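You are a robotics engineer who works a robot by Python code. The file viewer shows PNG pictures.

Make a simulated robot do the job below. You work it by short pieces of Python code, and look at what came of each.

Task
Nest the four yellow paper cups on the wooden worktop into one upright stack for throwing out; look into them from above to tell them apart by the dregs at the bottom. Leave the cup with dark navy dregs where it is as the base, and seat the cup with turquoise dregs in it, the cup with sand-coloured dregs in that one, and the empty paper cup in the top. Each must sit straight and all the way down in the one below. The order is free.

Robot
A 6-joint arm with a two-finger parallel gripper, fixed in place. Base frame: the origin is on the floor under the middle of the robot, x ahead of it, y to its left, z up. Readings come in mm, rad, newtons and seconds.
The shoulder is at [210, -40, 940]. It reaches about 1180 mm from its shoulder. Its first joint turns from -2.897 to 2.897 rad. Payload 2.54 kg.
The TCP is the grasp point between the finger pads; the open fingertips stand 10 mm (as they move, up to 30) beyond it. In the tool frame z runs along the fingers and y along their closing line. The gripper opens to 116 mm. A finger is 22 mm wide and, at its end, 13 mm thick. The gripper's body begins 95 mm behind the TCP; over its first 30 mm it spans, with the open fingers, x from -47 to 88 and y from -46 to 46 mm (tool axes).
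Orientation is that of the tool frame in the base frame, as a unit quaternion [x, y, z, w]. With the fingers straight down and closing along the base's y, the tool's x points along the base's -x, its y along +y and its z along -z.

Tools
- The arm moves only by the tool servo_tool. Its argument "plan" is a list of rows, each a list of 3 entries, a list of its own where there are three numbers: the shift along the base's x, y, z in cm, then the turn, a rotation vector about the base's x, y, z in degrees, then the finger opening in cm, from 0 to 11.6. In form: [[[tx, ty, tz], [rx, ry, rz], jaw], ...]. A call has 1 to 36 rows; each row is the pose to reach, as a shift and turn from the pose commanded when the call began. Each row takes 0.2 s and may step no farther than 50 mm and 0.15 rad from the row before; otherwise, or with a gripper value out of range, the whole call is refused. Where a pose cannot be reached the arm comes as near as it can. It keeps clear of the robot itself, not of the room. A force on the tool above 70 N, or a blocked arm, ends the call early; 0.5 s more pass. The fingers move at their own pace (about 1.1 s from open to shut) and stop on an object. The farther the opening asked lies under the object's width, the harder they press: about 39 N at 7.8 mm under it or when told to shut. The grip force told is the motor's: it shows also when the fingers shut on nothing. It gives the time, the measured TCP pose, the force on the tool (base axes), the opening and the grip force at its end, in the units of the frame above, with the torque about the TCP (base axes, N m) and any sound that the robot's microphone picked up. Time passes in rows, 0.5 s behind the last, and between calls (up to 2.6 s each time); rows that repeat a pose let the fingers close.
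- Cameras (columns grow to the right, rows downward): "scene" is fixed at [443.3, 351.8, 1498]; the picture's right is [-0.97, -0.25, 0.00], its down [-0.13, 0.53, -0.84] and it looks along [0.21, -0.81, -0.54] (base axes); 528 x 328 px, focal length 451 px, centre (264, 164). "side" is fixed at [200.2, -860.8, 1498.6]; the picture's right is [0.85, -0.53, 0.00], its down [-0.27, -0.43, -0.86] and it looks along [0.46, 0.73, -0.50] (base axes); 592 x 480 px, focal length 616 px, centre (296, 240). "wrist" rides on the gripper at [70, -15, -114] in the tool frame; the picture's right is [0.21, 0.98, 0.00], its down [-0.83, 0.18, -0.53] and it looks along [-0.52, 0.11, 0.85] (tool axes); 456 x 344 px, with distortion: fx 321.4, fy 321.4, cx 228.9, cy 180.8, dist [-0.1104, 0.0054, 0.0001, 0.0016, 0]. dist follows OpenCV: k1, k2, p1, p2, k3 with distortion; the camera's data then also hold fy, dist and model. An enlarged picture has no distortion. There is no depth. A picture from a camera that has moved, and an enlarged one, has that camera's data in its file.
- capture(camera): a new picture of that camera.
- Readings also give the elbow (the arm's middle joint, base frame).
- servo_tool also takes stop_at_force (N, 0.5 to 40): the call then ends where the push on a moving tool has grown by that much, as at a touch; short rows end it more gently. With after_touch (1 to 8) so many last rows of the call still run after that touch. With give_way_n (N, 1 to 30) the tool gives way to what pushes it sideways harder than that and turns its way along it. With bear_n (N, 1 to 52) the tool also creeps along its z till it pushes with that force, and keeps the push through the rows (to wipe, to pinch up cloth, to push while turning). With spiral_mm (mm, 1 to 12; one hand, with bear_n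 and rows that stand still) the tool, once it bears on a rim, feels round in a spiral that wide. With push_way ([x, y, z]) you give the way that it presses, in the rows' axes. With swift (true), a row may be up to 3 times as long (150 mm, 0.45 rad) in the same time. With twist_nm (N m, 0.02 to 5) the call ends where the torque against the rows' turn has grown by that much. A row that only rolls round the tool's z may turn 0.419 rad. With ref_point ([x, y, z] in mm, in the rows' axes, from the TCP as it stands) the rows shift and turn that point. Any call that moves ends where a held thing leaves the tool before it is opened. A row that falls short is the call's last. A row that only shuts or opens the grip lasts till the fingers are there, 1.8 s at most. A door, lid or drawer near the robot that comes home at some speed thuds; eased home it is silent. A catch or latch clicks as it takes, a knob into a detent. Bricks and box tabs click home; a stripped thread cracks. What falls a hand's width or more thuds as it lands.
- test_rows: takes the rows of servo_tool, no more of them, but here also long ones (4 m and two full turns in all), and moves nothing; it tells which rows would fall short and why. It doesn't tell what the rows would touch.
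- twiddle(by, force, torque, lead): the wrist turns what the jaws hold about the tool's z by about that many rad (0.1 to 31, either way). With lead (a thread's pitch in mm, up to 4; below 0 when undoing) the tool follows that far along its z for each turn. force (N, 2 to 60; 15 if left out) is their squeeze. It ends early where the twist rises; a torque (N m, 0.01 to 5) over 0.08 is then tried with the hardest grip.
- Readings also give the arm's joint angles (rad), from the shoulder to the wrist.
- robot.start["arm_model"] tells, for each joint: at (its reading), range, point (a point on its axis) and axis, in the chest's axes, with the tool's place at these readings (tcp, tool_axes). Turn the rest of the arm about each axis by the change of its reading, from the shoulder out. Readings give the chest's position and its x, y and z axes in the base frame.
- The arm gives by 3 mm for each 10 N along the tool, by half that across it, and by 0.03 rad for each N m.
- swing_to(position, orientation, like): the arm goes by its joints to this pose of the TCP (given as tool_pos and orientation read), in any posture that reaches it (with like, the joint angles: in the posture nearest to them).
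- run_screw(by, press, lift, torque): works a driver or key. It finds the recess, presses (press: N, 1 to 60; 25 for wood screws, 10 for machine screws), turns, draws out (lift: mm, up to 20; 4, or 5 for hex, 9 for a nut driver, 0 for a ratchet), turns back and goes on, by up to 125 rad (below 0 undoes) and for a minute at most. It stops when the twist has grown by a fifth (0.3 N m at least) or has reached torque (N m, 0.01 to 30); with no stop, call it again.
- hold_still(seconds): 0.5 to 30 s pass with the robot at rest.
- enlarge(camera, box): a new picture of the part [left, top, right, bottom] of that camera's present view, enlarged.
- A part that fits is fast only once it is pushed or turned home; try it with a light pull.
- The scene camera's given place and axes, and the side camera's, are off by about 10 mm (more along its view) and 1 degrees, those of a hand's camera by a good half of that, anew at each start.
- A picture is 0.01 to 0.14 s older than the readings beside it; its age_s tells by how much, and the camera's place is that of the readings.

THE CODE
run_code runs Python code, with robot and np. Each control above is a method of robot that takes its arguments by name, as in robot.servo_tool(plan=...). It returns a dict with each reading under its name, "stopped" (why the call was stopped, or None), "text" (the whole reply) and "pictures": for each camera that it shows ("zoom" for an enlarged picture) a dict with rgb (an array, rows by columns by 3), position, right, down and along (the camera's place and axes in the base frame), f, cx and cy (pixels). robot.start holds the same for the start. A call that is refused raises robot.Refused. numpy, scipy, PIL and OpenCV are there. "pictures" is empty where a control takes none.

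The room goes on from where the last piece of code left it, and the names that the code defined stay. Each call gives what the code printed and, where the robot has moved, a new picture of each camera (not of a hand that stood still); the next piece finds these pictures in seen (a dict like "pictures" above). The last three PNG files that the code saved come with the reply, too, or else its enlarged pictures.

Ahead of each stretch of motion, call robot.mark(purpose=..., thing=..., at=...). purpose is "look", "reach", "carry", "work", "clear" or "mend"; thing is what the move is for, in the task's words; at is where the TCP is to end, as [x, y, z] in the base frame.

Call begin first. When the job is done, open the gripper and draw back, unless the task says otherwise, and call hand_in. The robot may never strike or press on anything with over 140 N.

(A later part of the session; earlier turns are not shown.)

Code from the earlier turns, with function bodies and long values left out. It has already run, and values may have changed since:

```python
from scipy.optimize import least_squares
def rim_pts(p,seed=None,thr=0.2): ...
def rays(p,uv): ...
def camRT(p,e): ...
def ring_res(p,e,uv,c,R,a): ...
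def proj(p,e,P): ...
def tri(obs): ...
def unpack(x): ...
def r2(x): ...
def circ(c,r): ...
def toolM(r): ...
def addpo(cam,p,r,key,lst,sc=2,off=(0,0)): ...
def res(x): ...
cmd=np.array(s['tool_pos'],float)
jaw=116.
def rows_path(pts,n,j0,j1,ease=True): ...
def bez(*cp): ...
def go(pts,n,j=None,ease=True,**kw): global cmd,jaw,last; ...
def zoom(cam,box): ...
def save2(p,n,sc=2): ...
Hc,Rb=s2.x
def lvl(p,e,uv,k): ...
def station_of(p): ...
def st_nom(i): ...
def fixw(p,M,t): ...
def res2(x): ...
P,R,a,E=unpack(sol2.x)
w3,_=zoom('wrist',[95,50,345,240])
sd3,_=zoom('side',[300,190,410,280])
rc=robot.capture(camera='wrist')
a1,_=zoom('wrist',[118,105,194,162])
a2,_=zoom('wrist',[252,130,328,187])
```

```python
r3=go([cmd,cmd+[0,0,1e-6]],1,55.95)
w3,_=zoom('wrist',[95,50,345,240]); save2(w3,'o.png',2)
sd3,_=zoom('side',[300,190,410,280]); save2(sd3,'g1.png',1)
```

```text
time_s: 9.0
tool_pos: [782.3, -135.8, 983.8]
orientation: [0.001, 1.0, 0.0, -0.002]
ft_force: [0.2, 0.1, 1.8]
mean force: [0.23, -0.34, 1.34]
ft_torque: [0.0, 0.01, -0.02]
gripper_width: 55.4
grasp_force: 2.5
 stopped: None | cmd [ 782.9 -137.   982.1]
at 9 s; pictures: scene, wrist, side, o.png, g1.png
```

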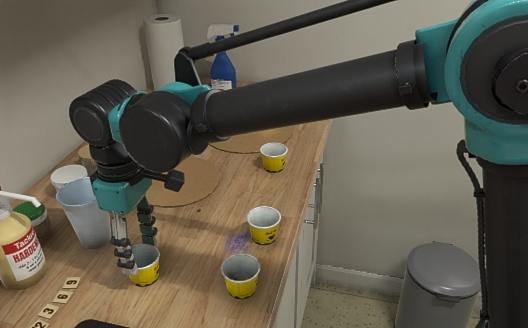

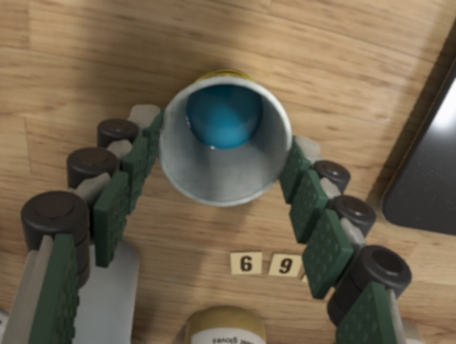

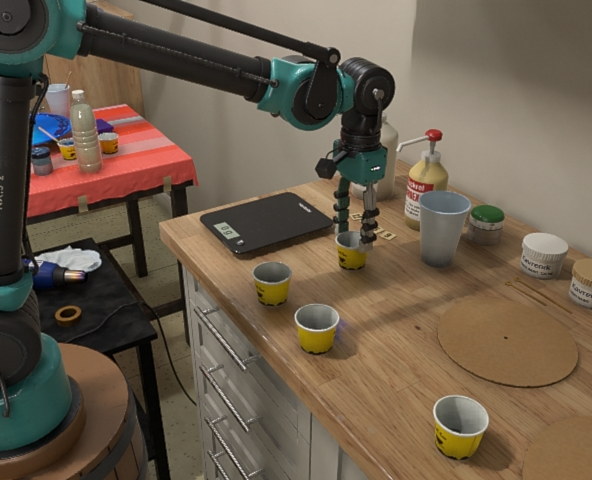

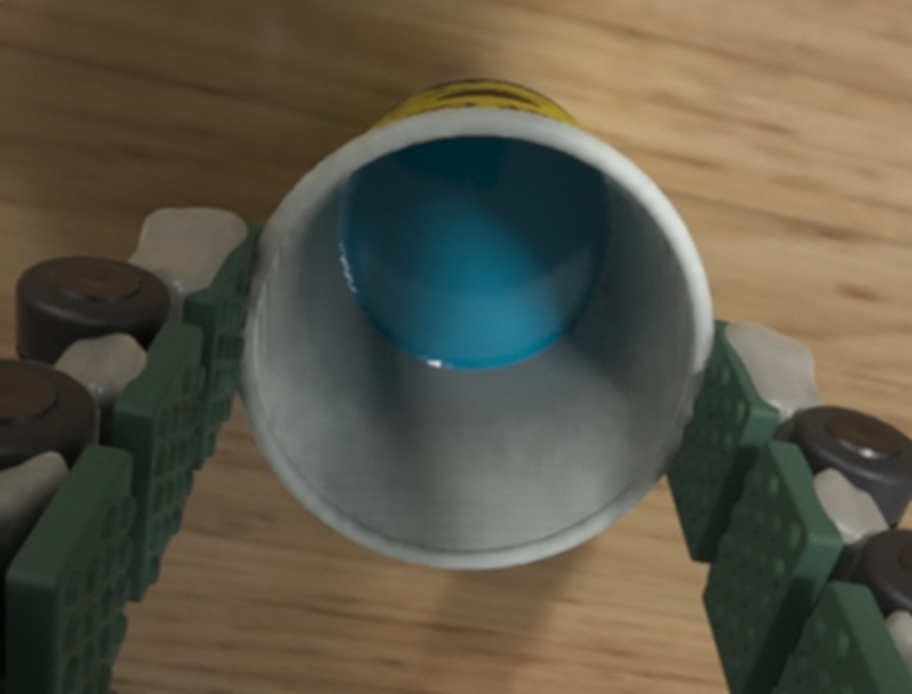

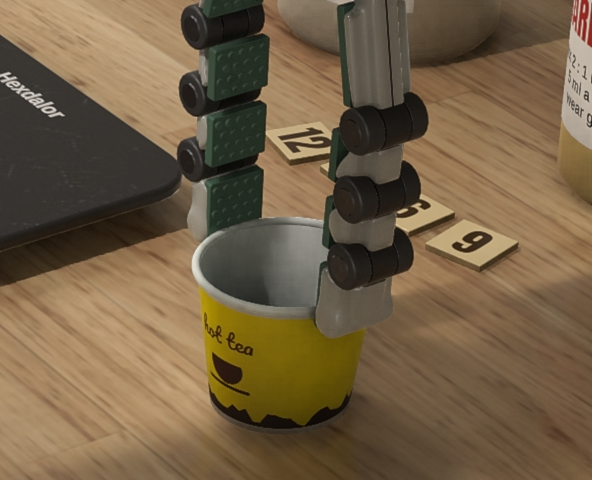

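```python
robot.mark(purpose='carry',thing='cup with turquoise dregs',at=[606,-283.5,990])
tgt=np.array([606.7,-284.8,1046.])
r4=go(bez(cmd,cmd+[0,0,70],cmd+[-10,-10,95],tgt+[10,10,35],tgt+[0,0,25],tgt),15)
w4,_=zoom('wrist',[95,50,345,240]); save2(w4,'o.png',2)
sd4,_=zoom('side',[245,235,395,357]); save2(sd4,'g1.png',2)
sc4,_=zoom('scene',[185,155,340,251]); save2(sc4,'g2.png',2)
```

```text
time_s: 12.3
tool_pos: [604.4, -284.1, 1046.3]
orientation: [0.0, 1.0, -0.002, 0.0]
ft_force: [0.2, -0.5, 0.0]
ft_torque: [0.0, 0.0, -0.01]
gripper_width: 55.4
grasp_force: 1.8
 stopped: None | cmd [ 606.7 -284.8 1046. ]
at 12 s; pictures: scene, wrist, side, o.png, g1.png, g2.png
```

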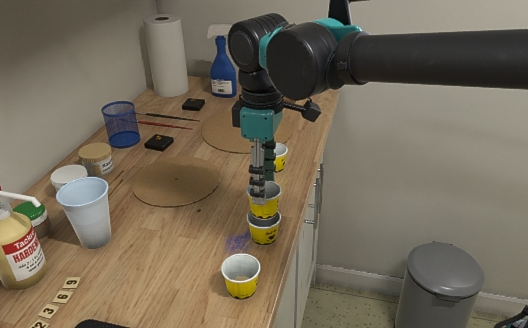

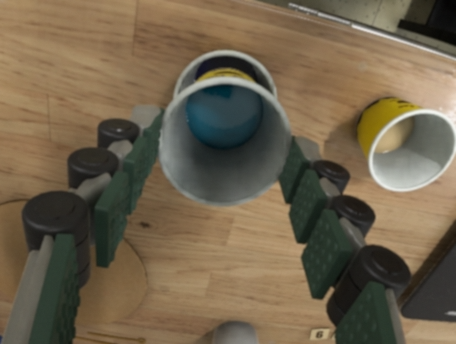

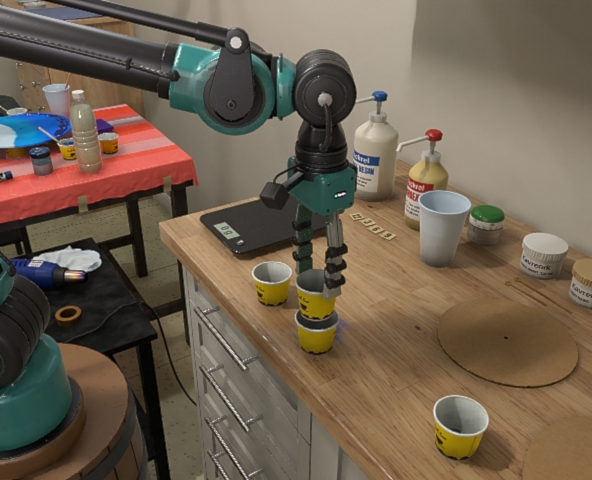

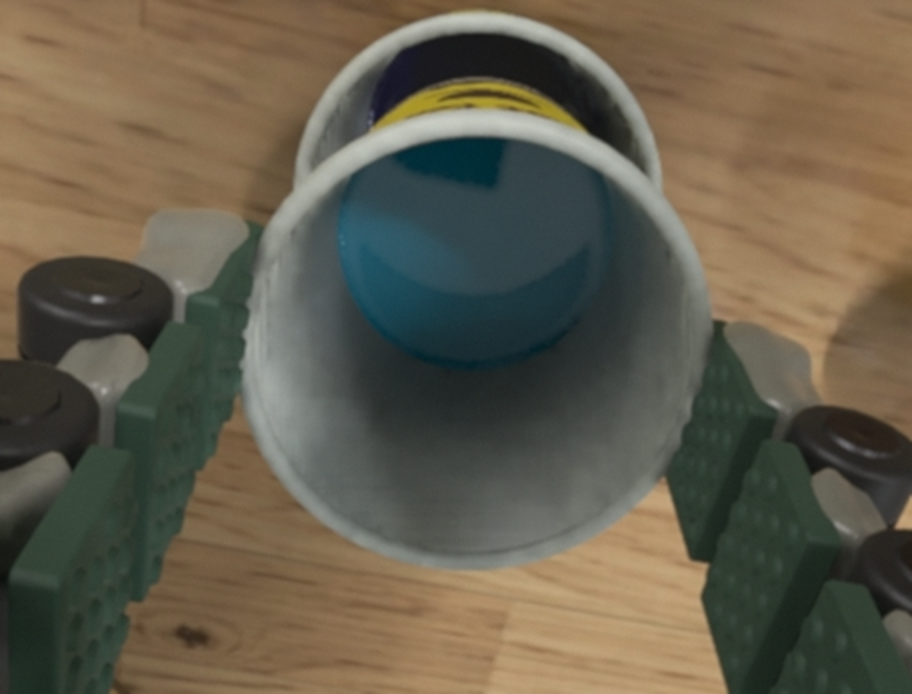

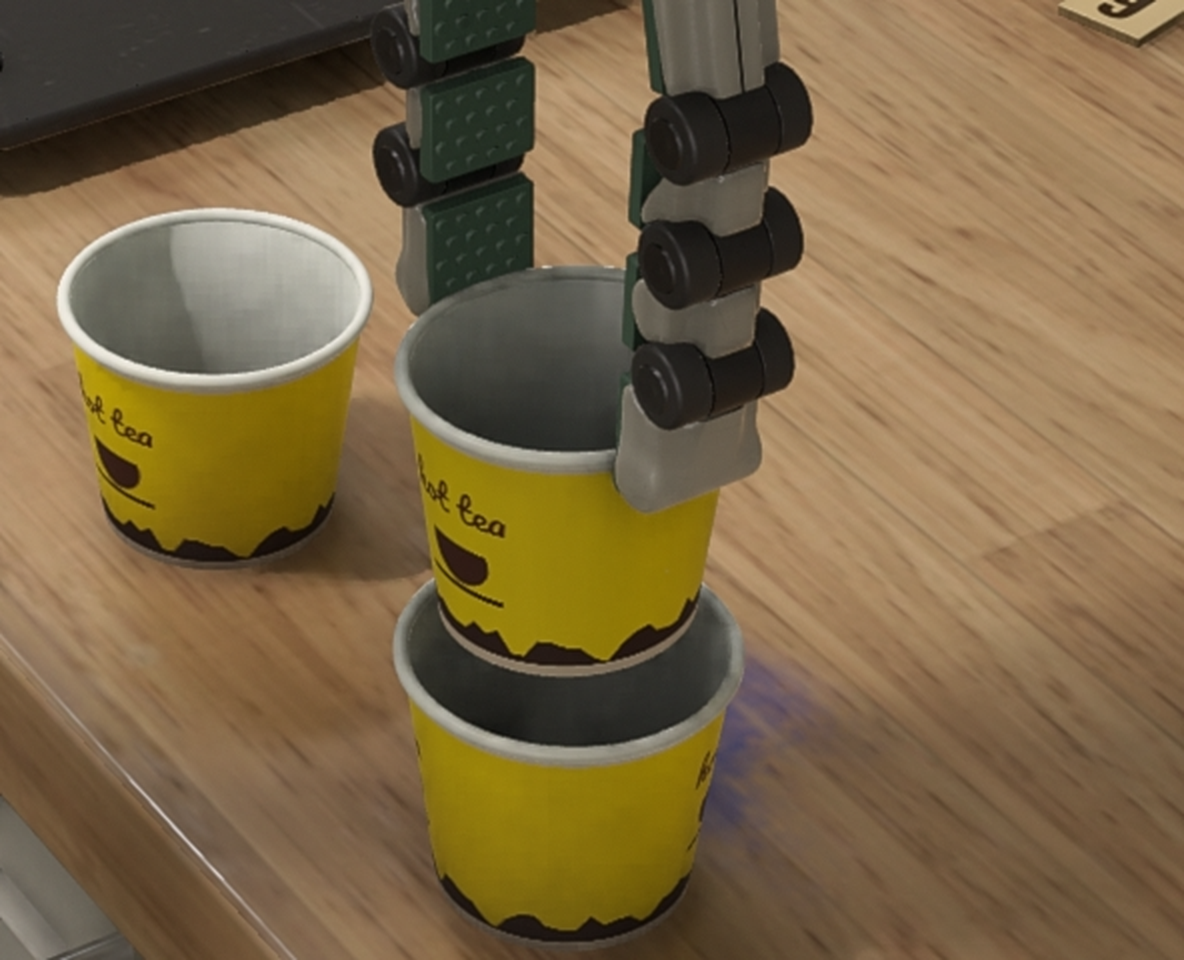

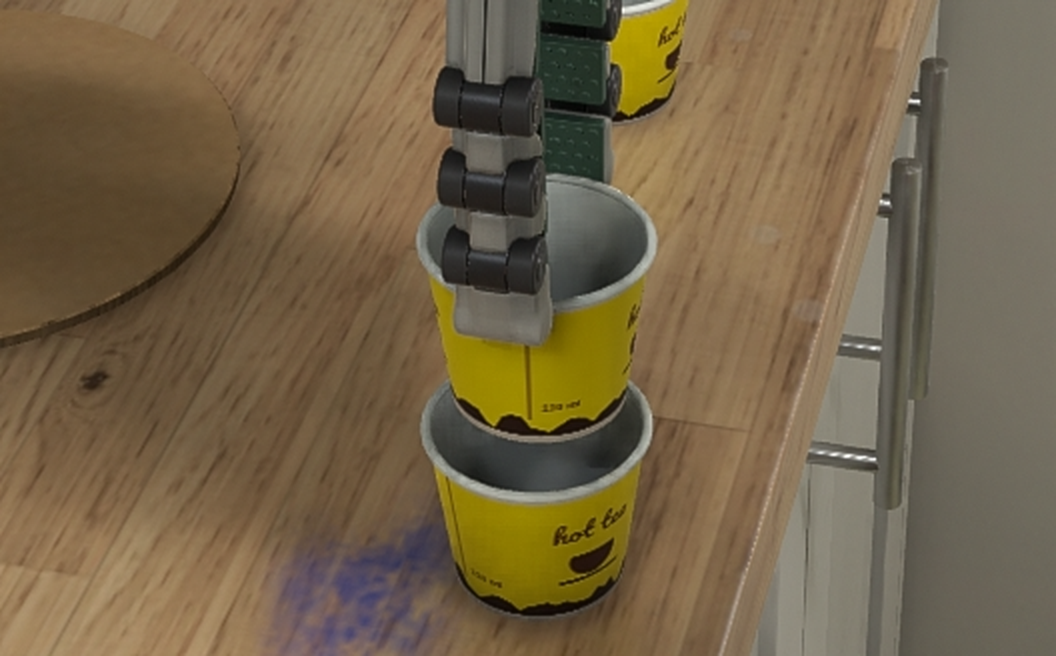

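```python
def U(l,sc=2): return (np.array(l,float)+.5)/sc-.5
def fitring(obs,c0,Rr,aa,fixz=False):
    f=lambda x: np.concatenate([ring_res(p,E[cam],uv,np.r_[x[:2],c0[2]] if fixz else x,Rr,aa) for cam,p,uv in obs])
    o=least_squares(f,c0); return o.x,o.fun.std()
print('held rim',fitring([('side',sd4,U([(394,372),(412,418),(470,457),(570,476),(550,265),(600,266),(410,327)])),('scene',sc4,U([(417,240),(658,240),(620,188),(570,175),(432,207),(600,303),(430,275),(645,274)]))],np.array([605,-284,1023.]),R,a))
print('held base',fitring([('side',sd4,U([(565,677),(500,666),(455,642),(440,620),(630,666),(680,637)])),('scene',sc4,U([(540,443),(490,435),(460,413),(590,434),(620,410)]))],np.array([605,-284,973.]),Rb,0))
print('N rim',fitring([('side',sd4,U([(393,650),(744,655),(570,767),(470,748),(670,747),(410,605),(725,603)])),('scene',sc4,U([(420,425),(653,425),(540,505),(470,490),(610,488)]))],P['N'],R,a))
print('N wrist',fitring([('wrist',w4,U([(475,12),(295,172),(661,180),(340,75),(610,70),(400,29),(550,27)]))],P['N'],R,a,True))
print('held wrist',fitring([('wrist',w4,U([(475,110),(470,571),(350,143),(610,147),(330,528),(600,537)]))],np.array([605,-284,1023.]),R,a,True))
w4s,_=zoom('wrist',[320,88,455,200]); cS=rim_pts(w4s,(320,230),0.2); print('S',fitring([('wrist',w4s,cS[cS[:,0]<450])],P['S'],R,a,True))
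```

```text
held rim (array([ 604.962, -284.313, 1022.127]), np.float64(0.29712696591085586))
held base (array([ 604.586, -283.691,  973.637]), np.float64(0.24662474596458422))
N rim (array([ 605.859, -283.56 ,  959.428]), np.float64(0.27976037496451844))
N wrist (array([ 606.003, -284.373,  960.512]), np.float64(0.1368016756672728))
held wrist (array([ 605.766, -284.38 , 1023.   ]), np.float64(0.2113289982178013))
S (array([ 608.354, -149.807,  960.512]), np.float64(2.5137923645705462))
at 12 s; pictures: 054_zoom.png
```

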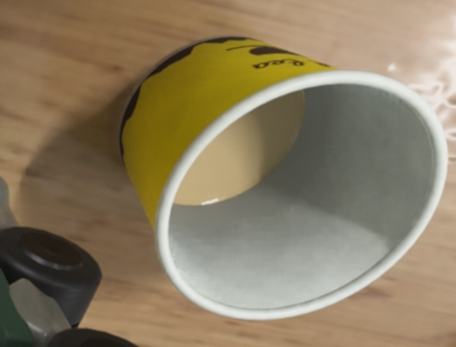

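```python
def seat(dxy,depth,f=1.5):
    global cmd,last
    tail=np.array([14,10.5,8,6,4.5,3.2,2,1,0]); first=depth-14; n=int(np.ceil(first/5))
    zs=np.r_[np.linspace(0,first,n+1)[1:-1],depth-tail]
    plan=[[[float(dxy[0]*min(1,z/9)/10),float(dxy[1]*min(1,z/9)/10),float(-z/10)],[0,0,0],jaw/10] for z in zs]
    last=robot.servo_tool(plan=plan,stop_at_force=f); print(last['text'],last['stopped'])
    cmd=cmd+[dxy[0],dxy[1],-depth]
    if last['stopped']: cmd[2]=last['tool_pos'][2]-0.3
    return last
r5=seat([0.8,0.4],59)
def look():
    global wz,sdz,scz
    wz,_=zoom('wrist',[95,50,345,240]); save2(wz,'o.png',2)
    sdz,_=zoom('side',[267,278,367,358]); save2(sdz,'g1.png',2)
    scz,_=zoom('scene',[216,188,312,248]); save2(scz,'g2.png',2)
look()
```

```text
time_s: 14.6
tool_pos: [606.3, -283.0, 1009.5]
orientation: [0.0, 1.0, -0.002, 0.0]
ft_force: [0.4, -0.2, 0.0]
ft_torque: [0.0, 0.0, 0.01]
gripper_width: 55.4
grasp_force: 1.3
joint angles: [0.548, -0.021, 0.0, 1.906, -0.003, 1.569, -0.546]
elbow: [203.0, -31.0, 1383.3]
joints allow a turn about the tool's z of: [3.491, -2.443]
chest position: [210.7, -0.9, 939.5]
chest axes: [[1.0, 0.0, -0.0007], [0.0, 1.0, 0.0007], [0.0007, -0.0007, 1.0]]
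stopped in row 9: the held thing left the tool; the commanded pose is now the measured one stopped in row 9: the held thing left the tool; the commanded pose is now the measured one
at 15 s; pictures: scene, wrist, side, o.png, g1.png, g2.png
```

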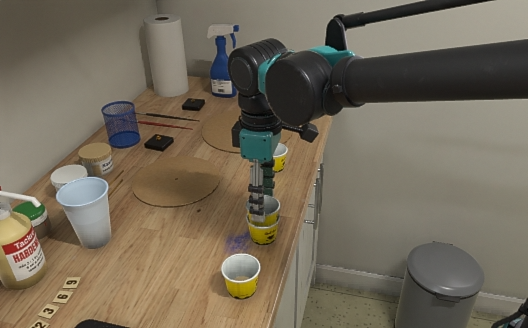

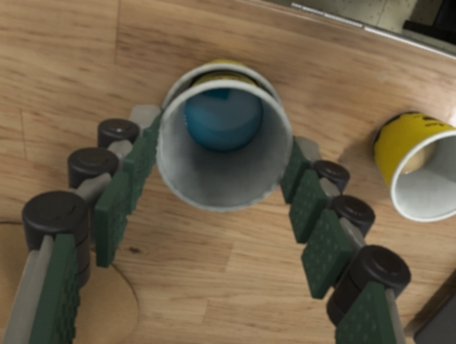

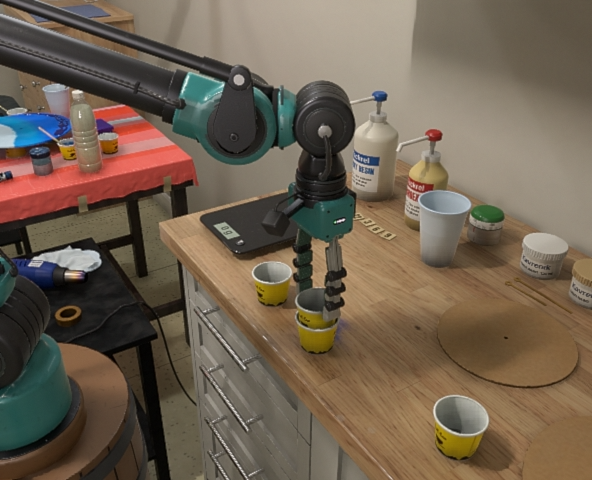

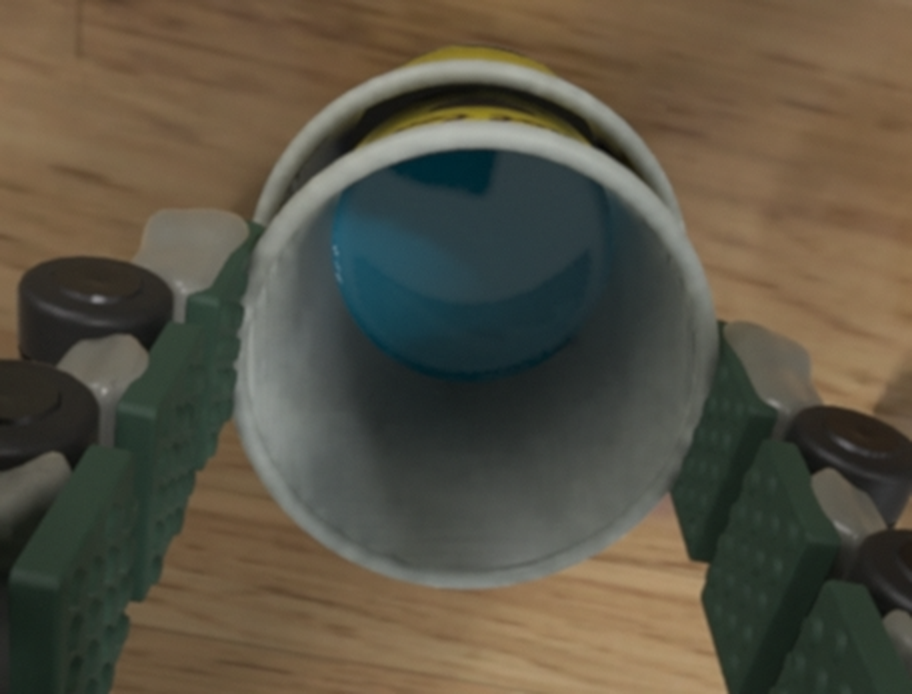

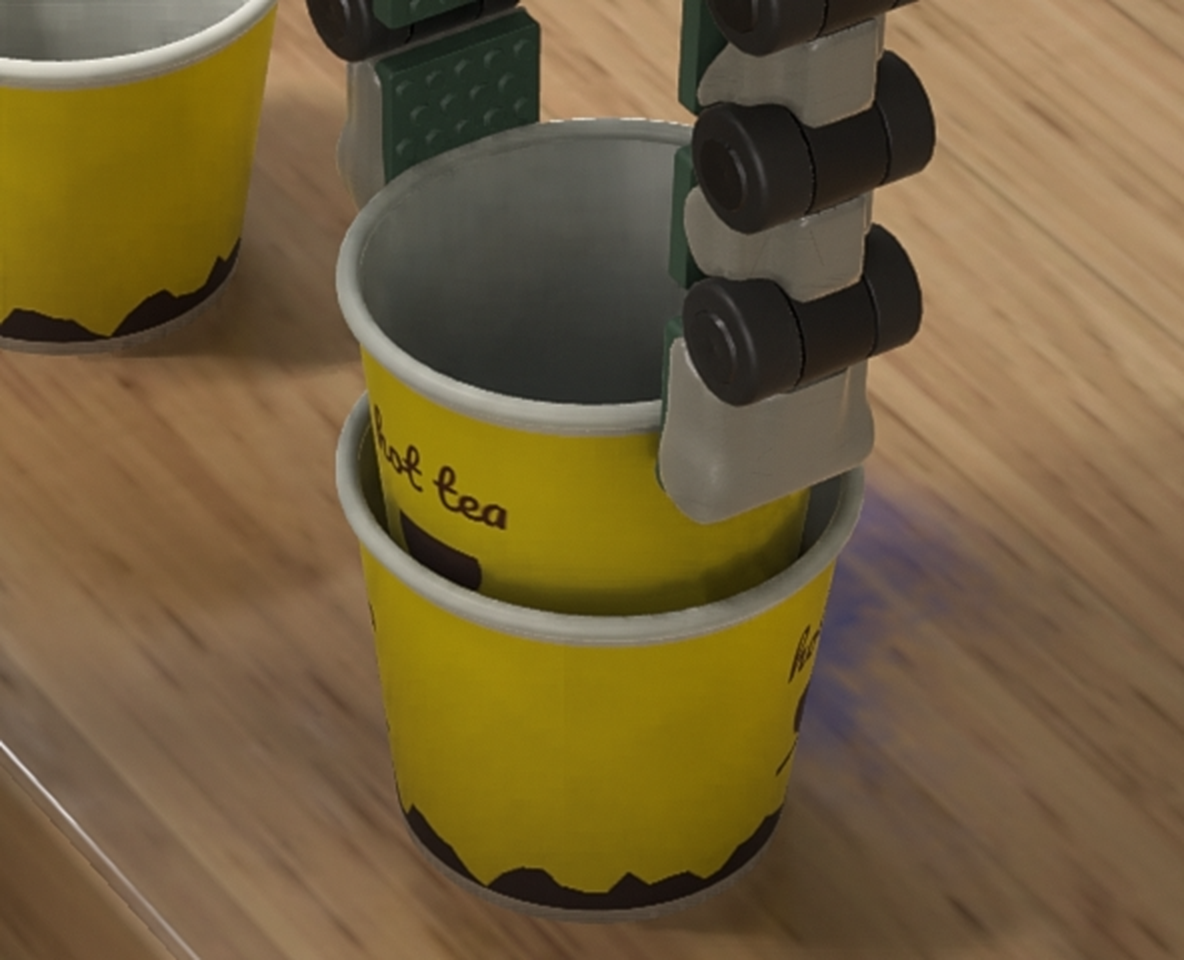

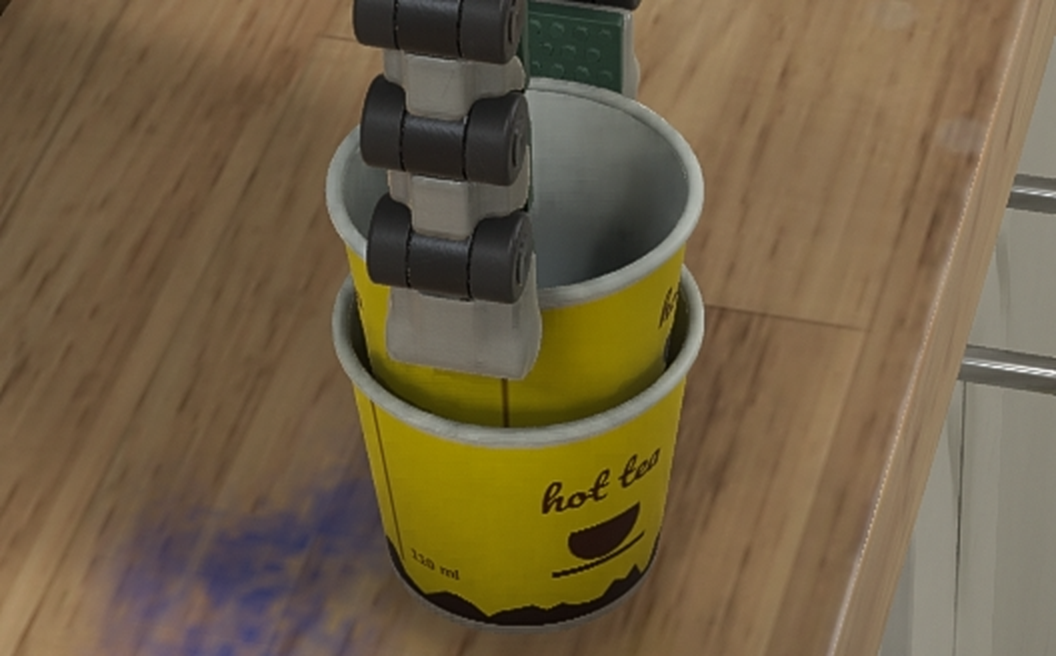

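```python
cmd=np.array(r5['tool_pos'],float)
print('held rim',fitring([('side',sdz,U([(336,275),(360,342),(450,409),(600,437),(600,118),(680,122),(365,207)])),('scene',scz,U([(326,188),(704,190),(650,108),(560,79),(345,139),(600,298),(350,249),(680,252)]))],np.array([605,-284,990.]),R,a))
print('N rim',fitring([('side',sdz,U([(336,470),(864,485),(600,648),(450,617),(750,618),(362,542),(835,562),(360,400)])),('scene',scz,U([(331,320),(705,322),(520,449),(400,420),(640,414),(355,380),(685,377)]))],P['N'],R,a))
print('N base',fitring([('side',sdz,U([(600,921),(500,905),(430,857),(700,903),(770,846)])),('scene',scz,U([(530,632),(440,614),(610,608),(640,580)]))],P['N']-[0,0,50],Rb,0))
print('N wrist',fitring([('wrist',wz,U([(475,60),(256,210),(680,220),(300,128),(630,130),(400,69),(550,73)]))],P['N'],R,a,True))
print('held wrist',fitring([('wrist',wz,U([(475,122),(470,589),(350,153),(610,156),(330,551),(600,557)]))],np.array([605,-284,989.]),R,a))
print('held wrist before',fitring([('wrist',w4,U([(475,110),(470,571),(350,143),(610,147),(330,528),(600,537)]))],np.array([605,-284,1023.]),R,a)); print(wz['position'],w4['position'])
q,_=zoom('wrist',[165,50,285,140]); save2(q,'o.png',3)
```

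```text
held rim (array([ 607.171, -282.732,  988.694]), np.float64(0.30905740796541376))
N rim (array([ 607.02 , -283.4  ,  959.514]), np.float64(0.2775135950384127))
N base (array([ 607.443, -283.407,  910.837]), np.float64(0.23286415416477654))
N wrist (array([ 607.213, -284.19 ,  960.512]), np.float64(0.14923216960264962))
held wrist (array([ 607.593, -282.87 ,  989.115]), np.float64(0.2274349929516052))
held wrist before (array([ 605.486, -284.426, 1023.637]), np.float64(0.2107413748456793))
[ 536.4 -297.4 1123.2] [ 534.2 -299.  1161.8]
at 15 s; pictures: o.png
```

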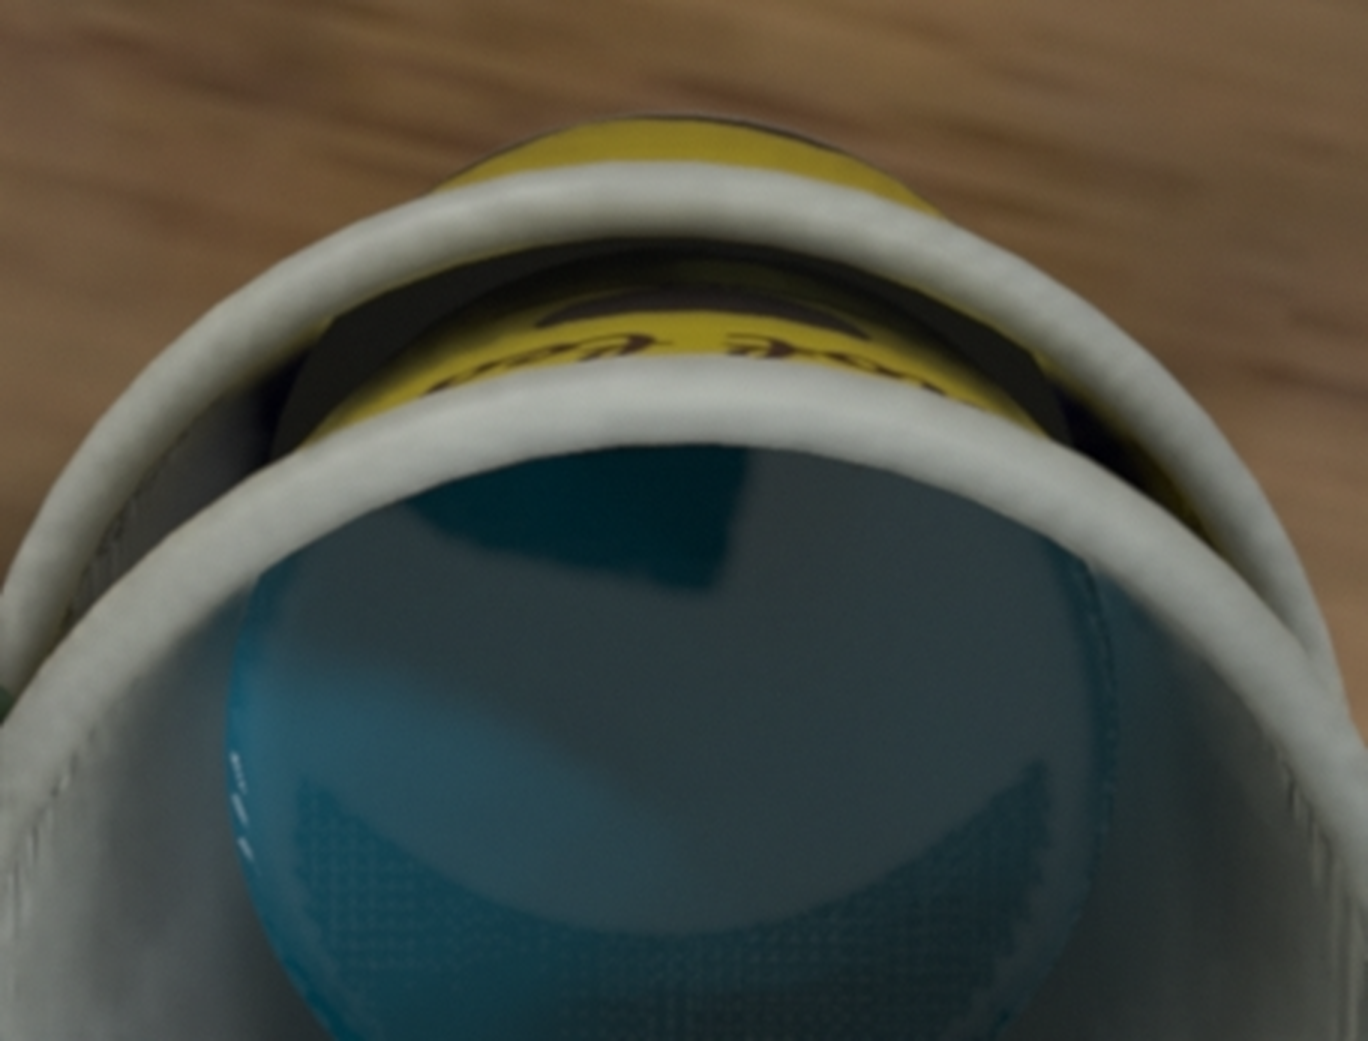

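```python
jaw=59.0
plan=[[[0,0,-z/10],[0,0,0],jaw/10] for z in (1.5,3,4.5,6,8,10,12,14,16)]
r6=robot.servo_tool(plan=plan,stop_at_force=2.0); print(r6['text'])
look()
```

```text
time_s: 16.7
tool_pos: [605.7, -283.2, 993.5]
orientation: [0.0, 1.0, -0.001, 0.0]
ft_force: [-0.3, -0.9, 0.7]
ft_torque: [0.0, 0.02, 0.02]
gripper_width: 59.2
grasp_force: 0.0
joint angles: [0.548, -0.009, 0.0, 1.948, -0.003, 1.569, -0.548]
elbow: [204.7, -36.5, 1387.1]
joints allow a turn about the tool's z of: [3.491, -2.443]
chest position: [210.7, -0.9, 939.5]
chest axes: [[1.0, 0.0, -0.0007], [0.0, 1.0, 0.0007], [0.0007, -0.0007, 1.0]]
at 17 s; pictures: scene, wrist, side, o.png, g1.png, g2.png
```

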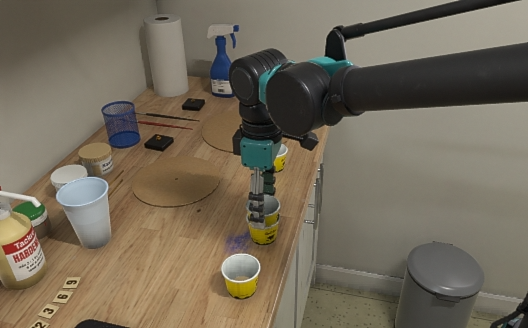

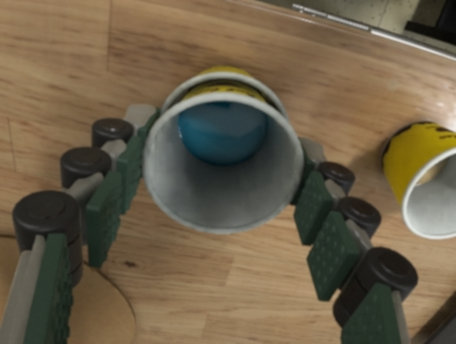

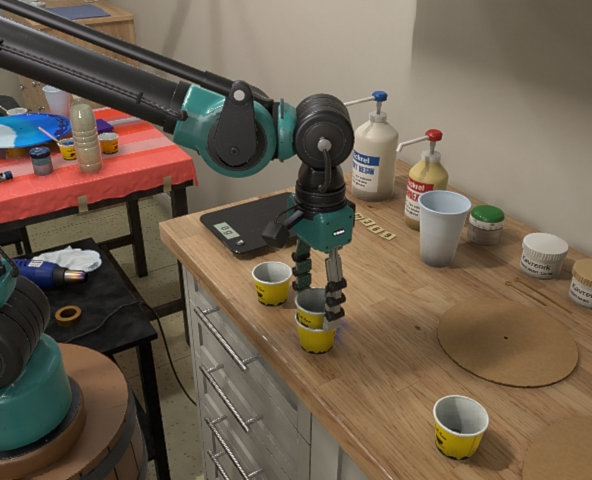

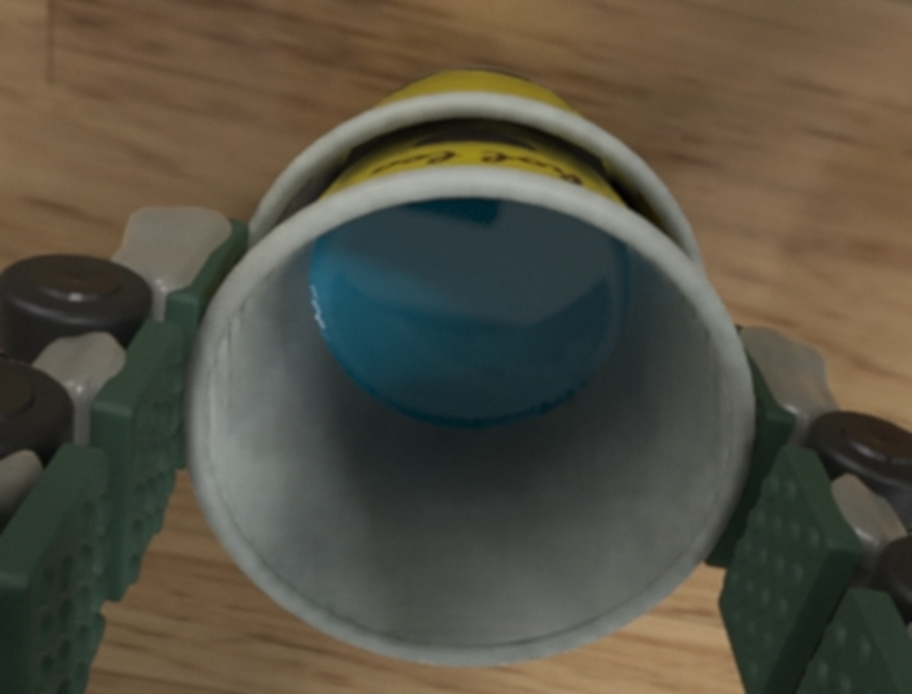

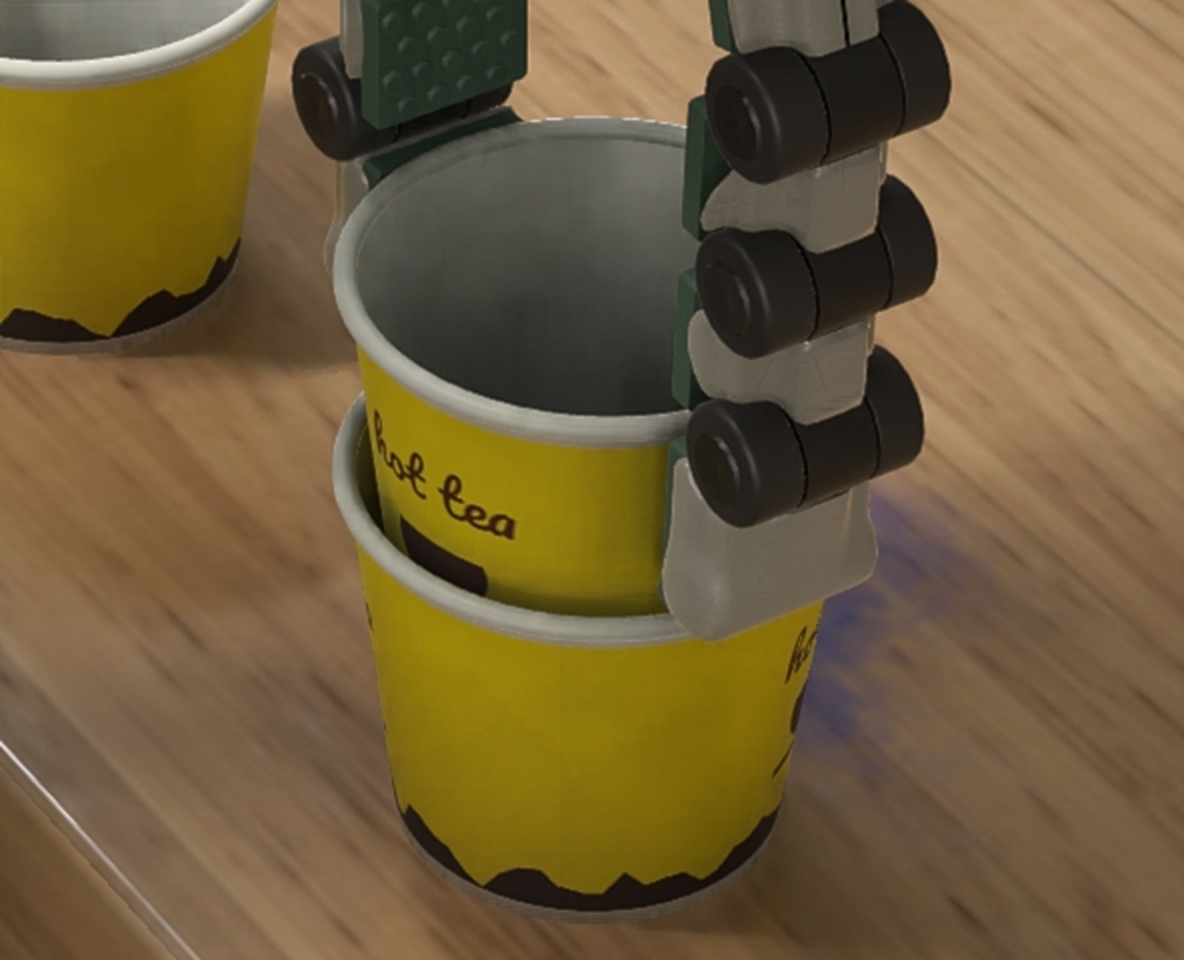

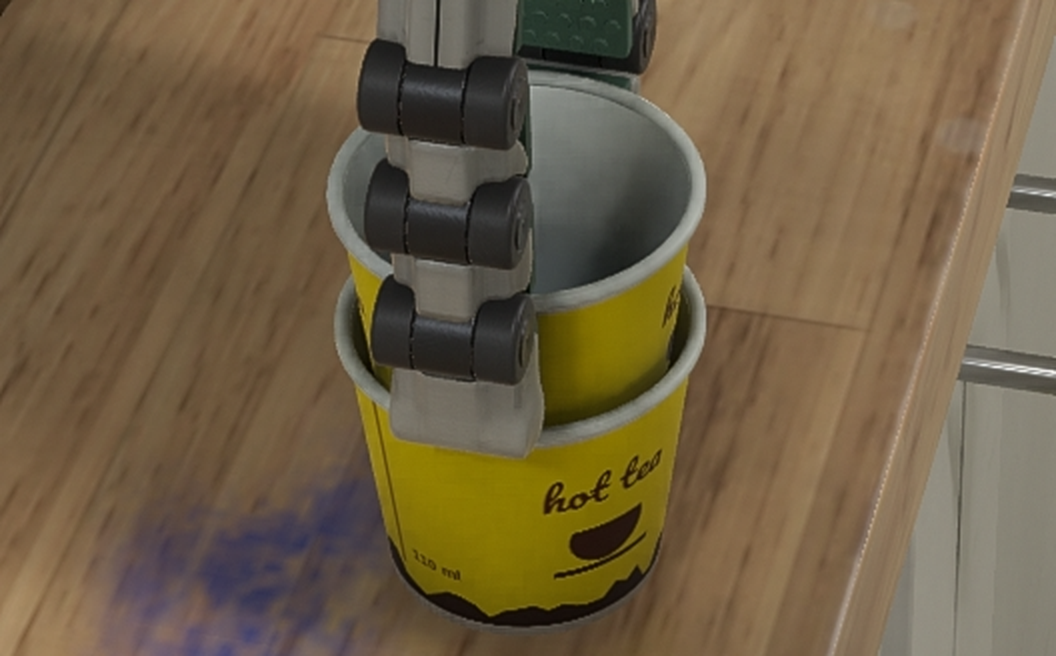

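```python
robot.mark(purpose='work',thing='cup with turquoise dregs',at=[606.5,-283.3,1000])
plan=[[[0,0,z/10],[0,0,0],j/10] for z,j in ((1,65),(4,65),(14,65),(25,65),(30,65),(31,49),(31,49))]
r7=robot.servo_tool(plan=plan); jaw=49.; print(r7['text'])
look()
```

```text
time_s: 18.9
tool_pos: [605.7, -282.9, 1023.0]
orientation: [0.0, 1.0, -0.001, -0.001]
ft_force: [0.1, 0.0, -0.2]
ft_torque: [0.01, 0.03, 0.01]
gripper_width: 49.2
grasp_force: 0.1
joint angles: [0.548, -0.031, 0.0, 1.864, -0.002, 1.571, -0.548]
elbow: [196.7, -34.6, 1386.5]
joints allow a turn about the tool's z of: [3.491, -2.443]
chest position: [210.7, -0.9, 939.5]
chest axes: [[1.0, 0.0, -0.0007], [0.0, 1.0, 0.0007], [0.0007, -0.0007, 1.0]]
at 19 s; pictures: scene, wrist, side, o.png, g1.png, g2.png
```

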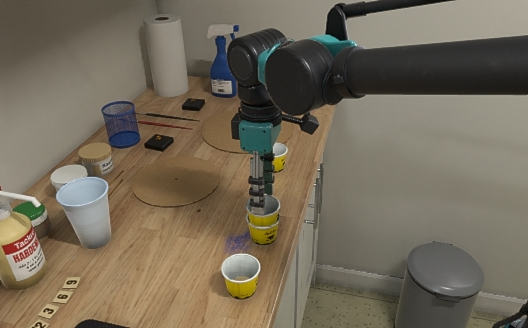

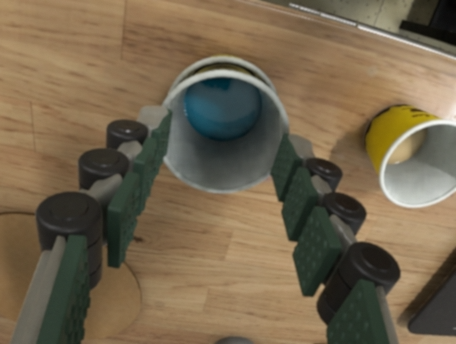

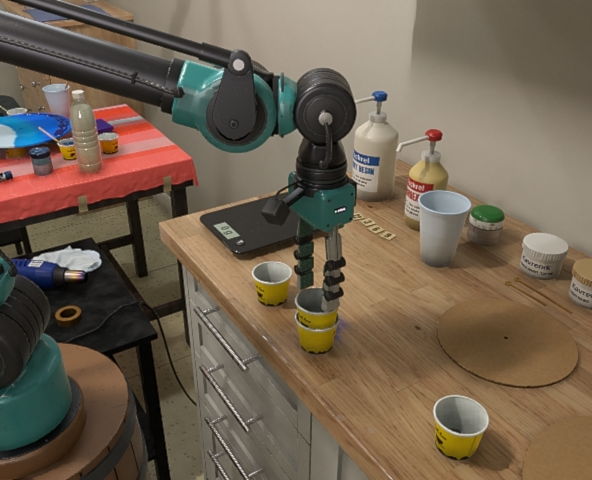

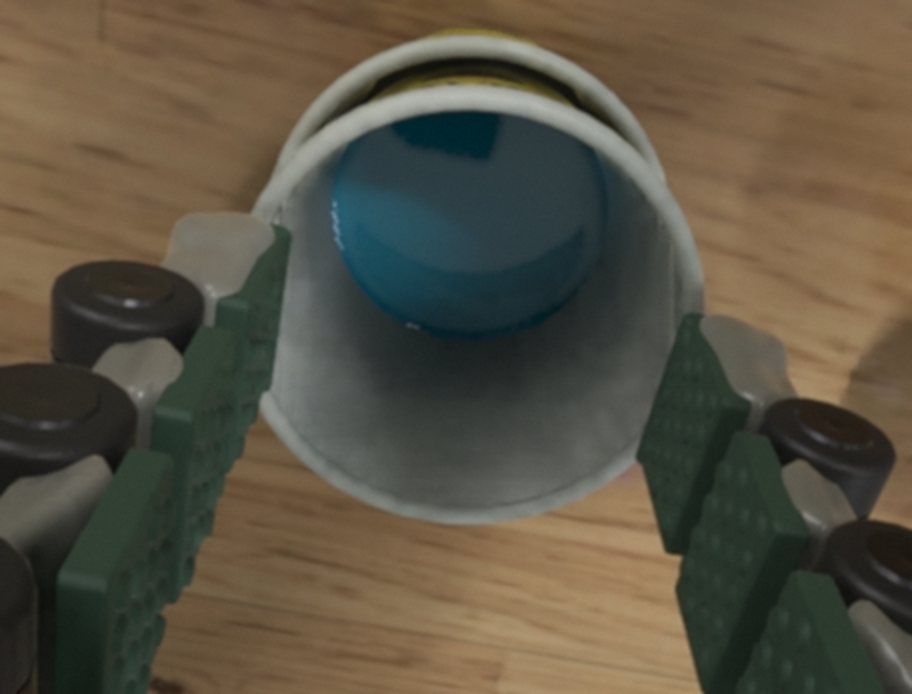

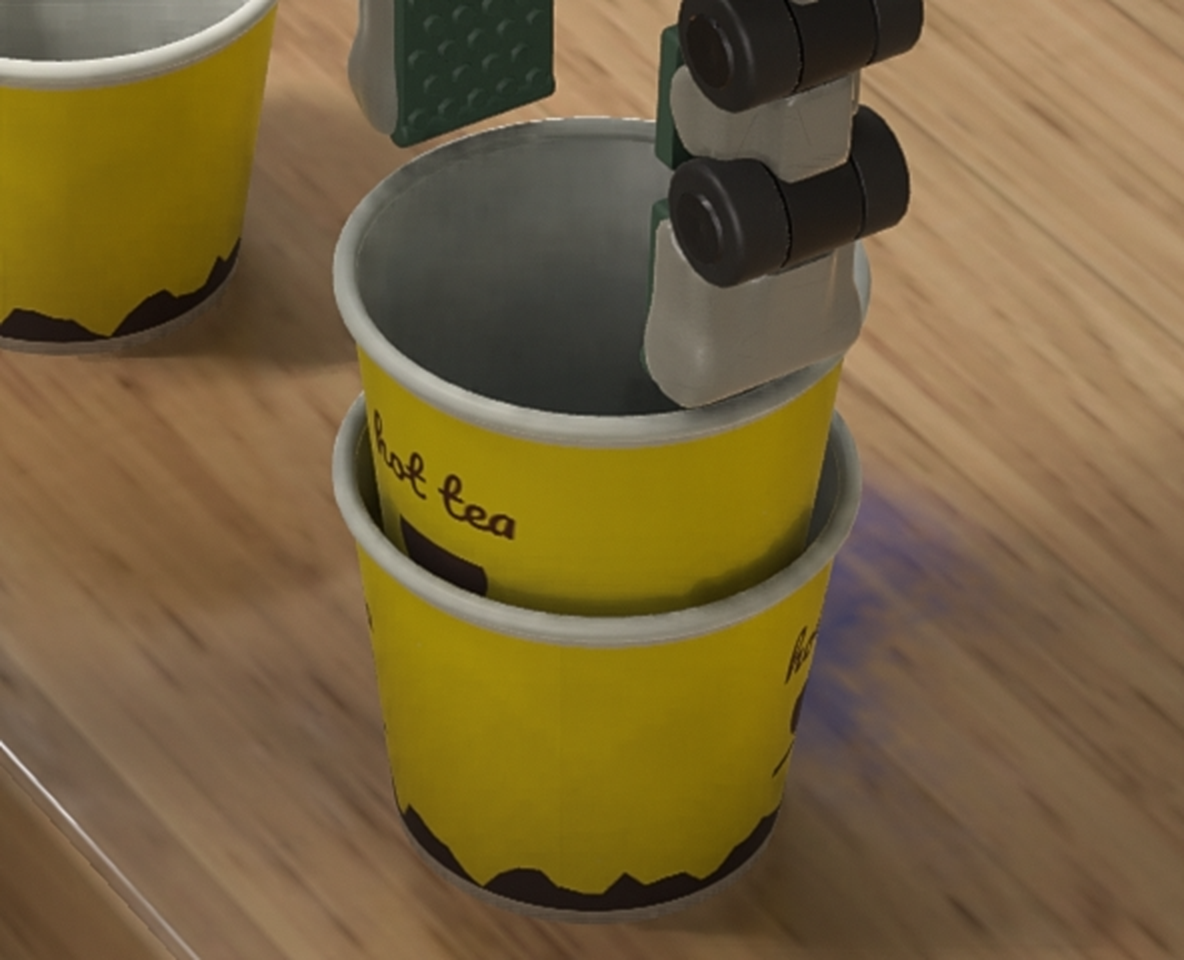

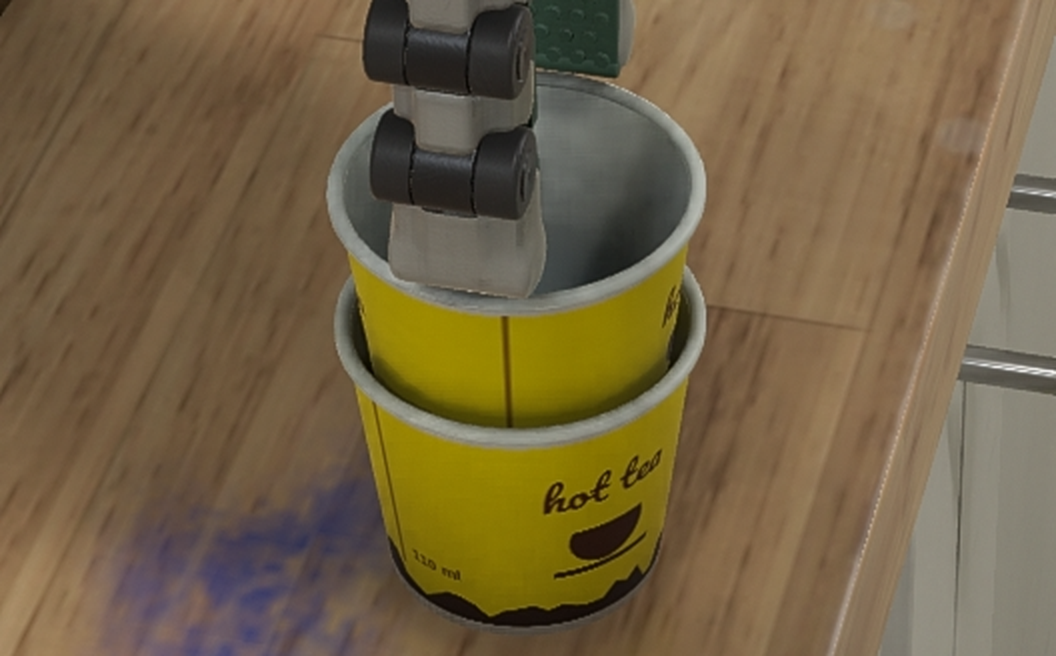

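```python
sd_before=sdz; sc_before=scz
r8=robot.servo_tool(plan=[[[0,0,0],[0,0,0],4.9]]*8,bear_n=7); print(r8['text'])
look()
```

```text
time_s: 20.8
tool_pos: [607.2, -282.2, 1018.9]
orientation: [0.0, 1.0, -0.002, -0.001]
ft_force: [0.2, -0.1, 7.5]
mean force: [-0.17, -0.32, 3.95]
ft_torque: [-0.06, -0.02, -0.01]
gripper_width: 49.4
grasp_force: 2.0
joint angles: [0.548, -0.026, 0.0, 1.881, -0.003, 1.571, -0.548]
elbow: [200.1, -35.6, 1385.3]
joints allow a turn about the tool's z of: [3.491, -2.443]
chest position: [210.6, -0.7, 939.5]
chest axes: [[1.0, 0.0, -0.0005], [0.0, 1.0, 0.0006], [0.0005, -0.0006, 1.0]]
at 21 s; pictures: scene, wrist, side, o.png, g1.png, g2.png
```

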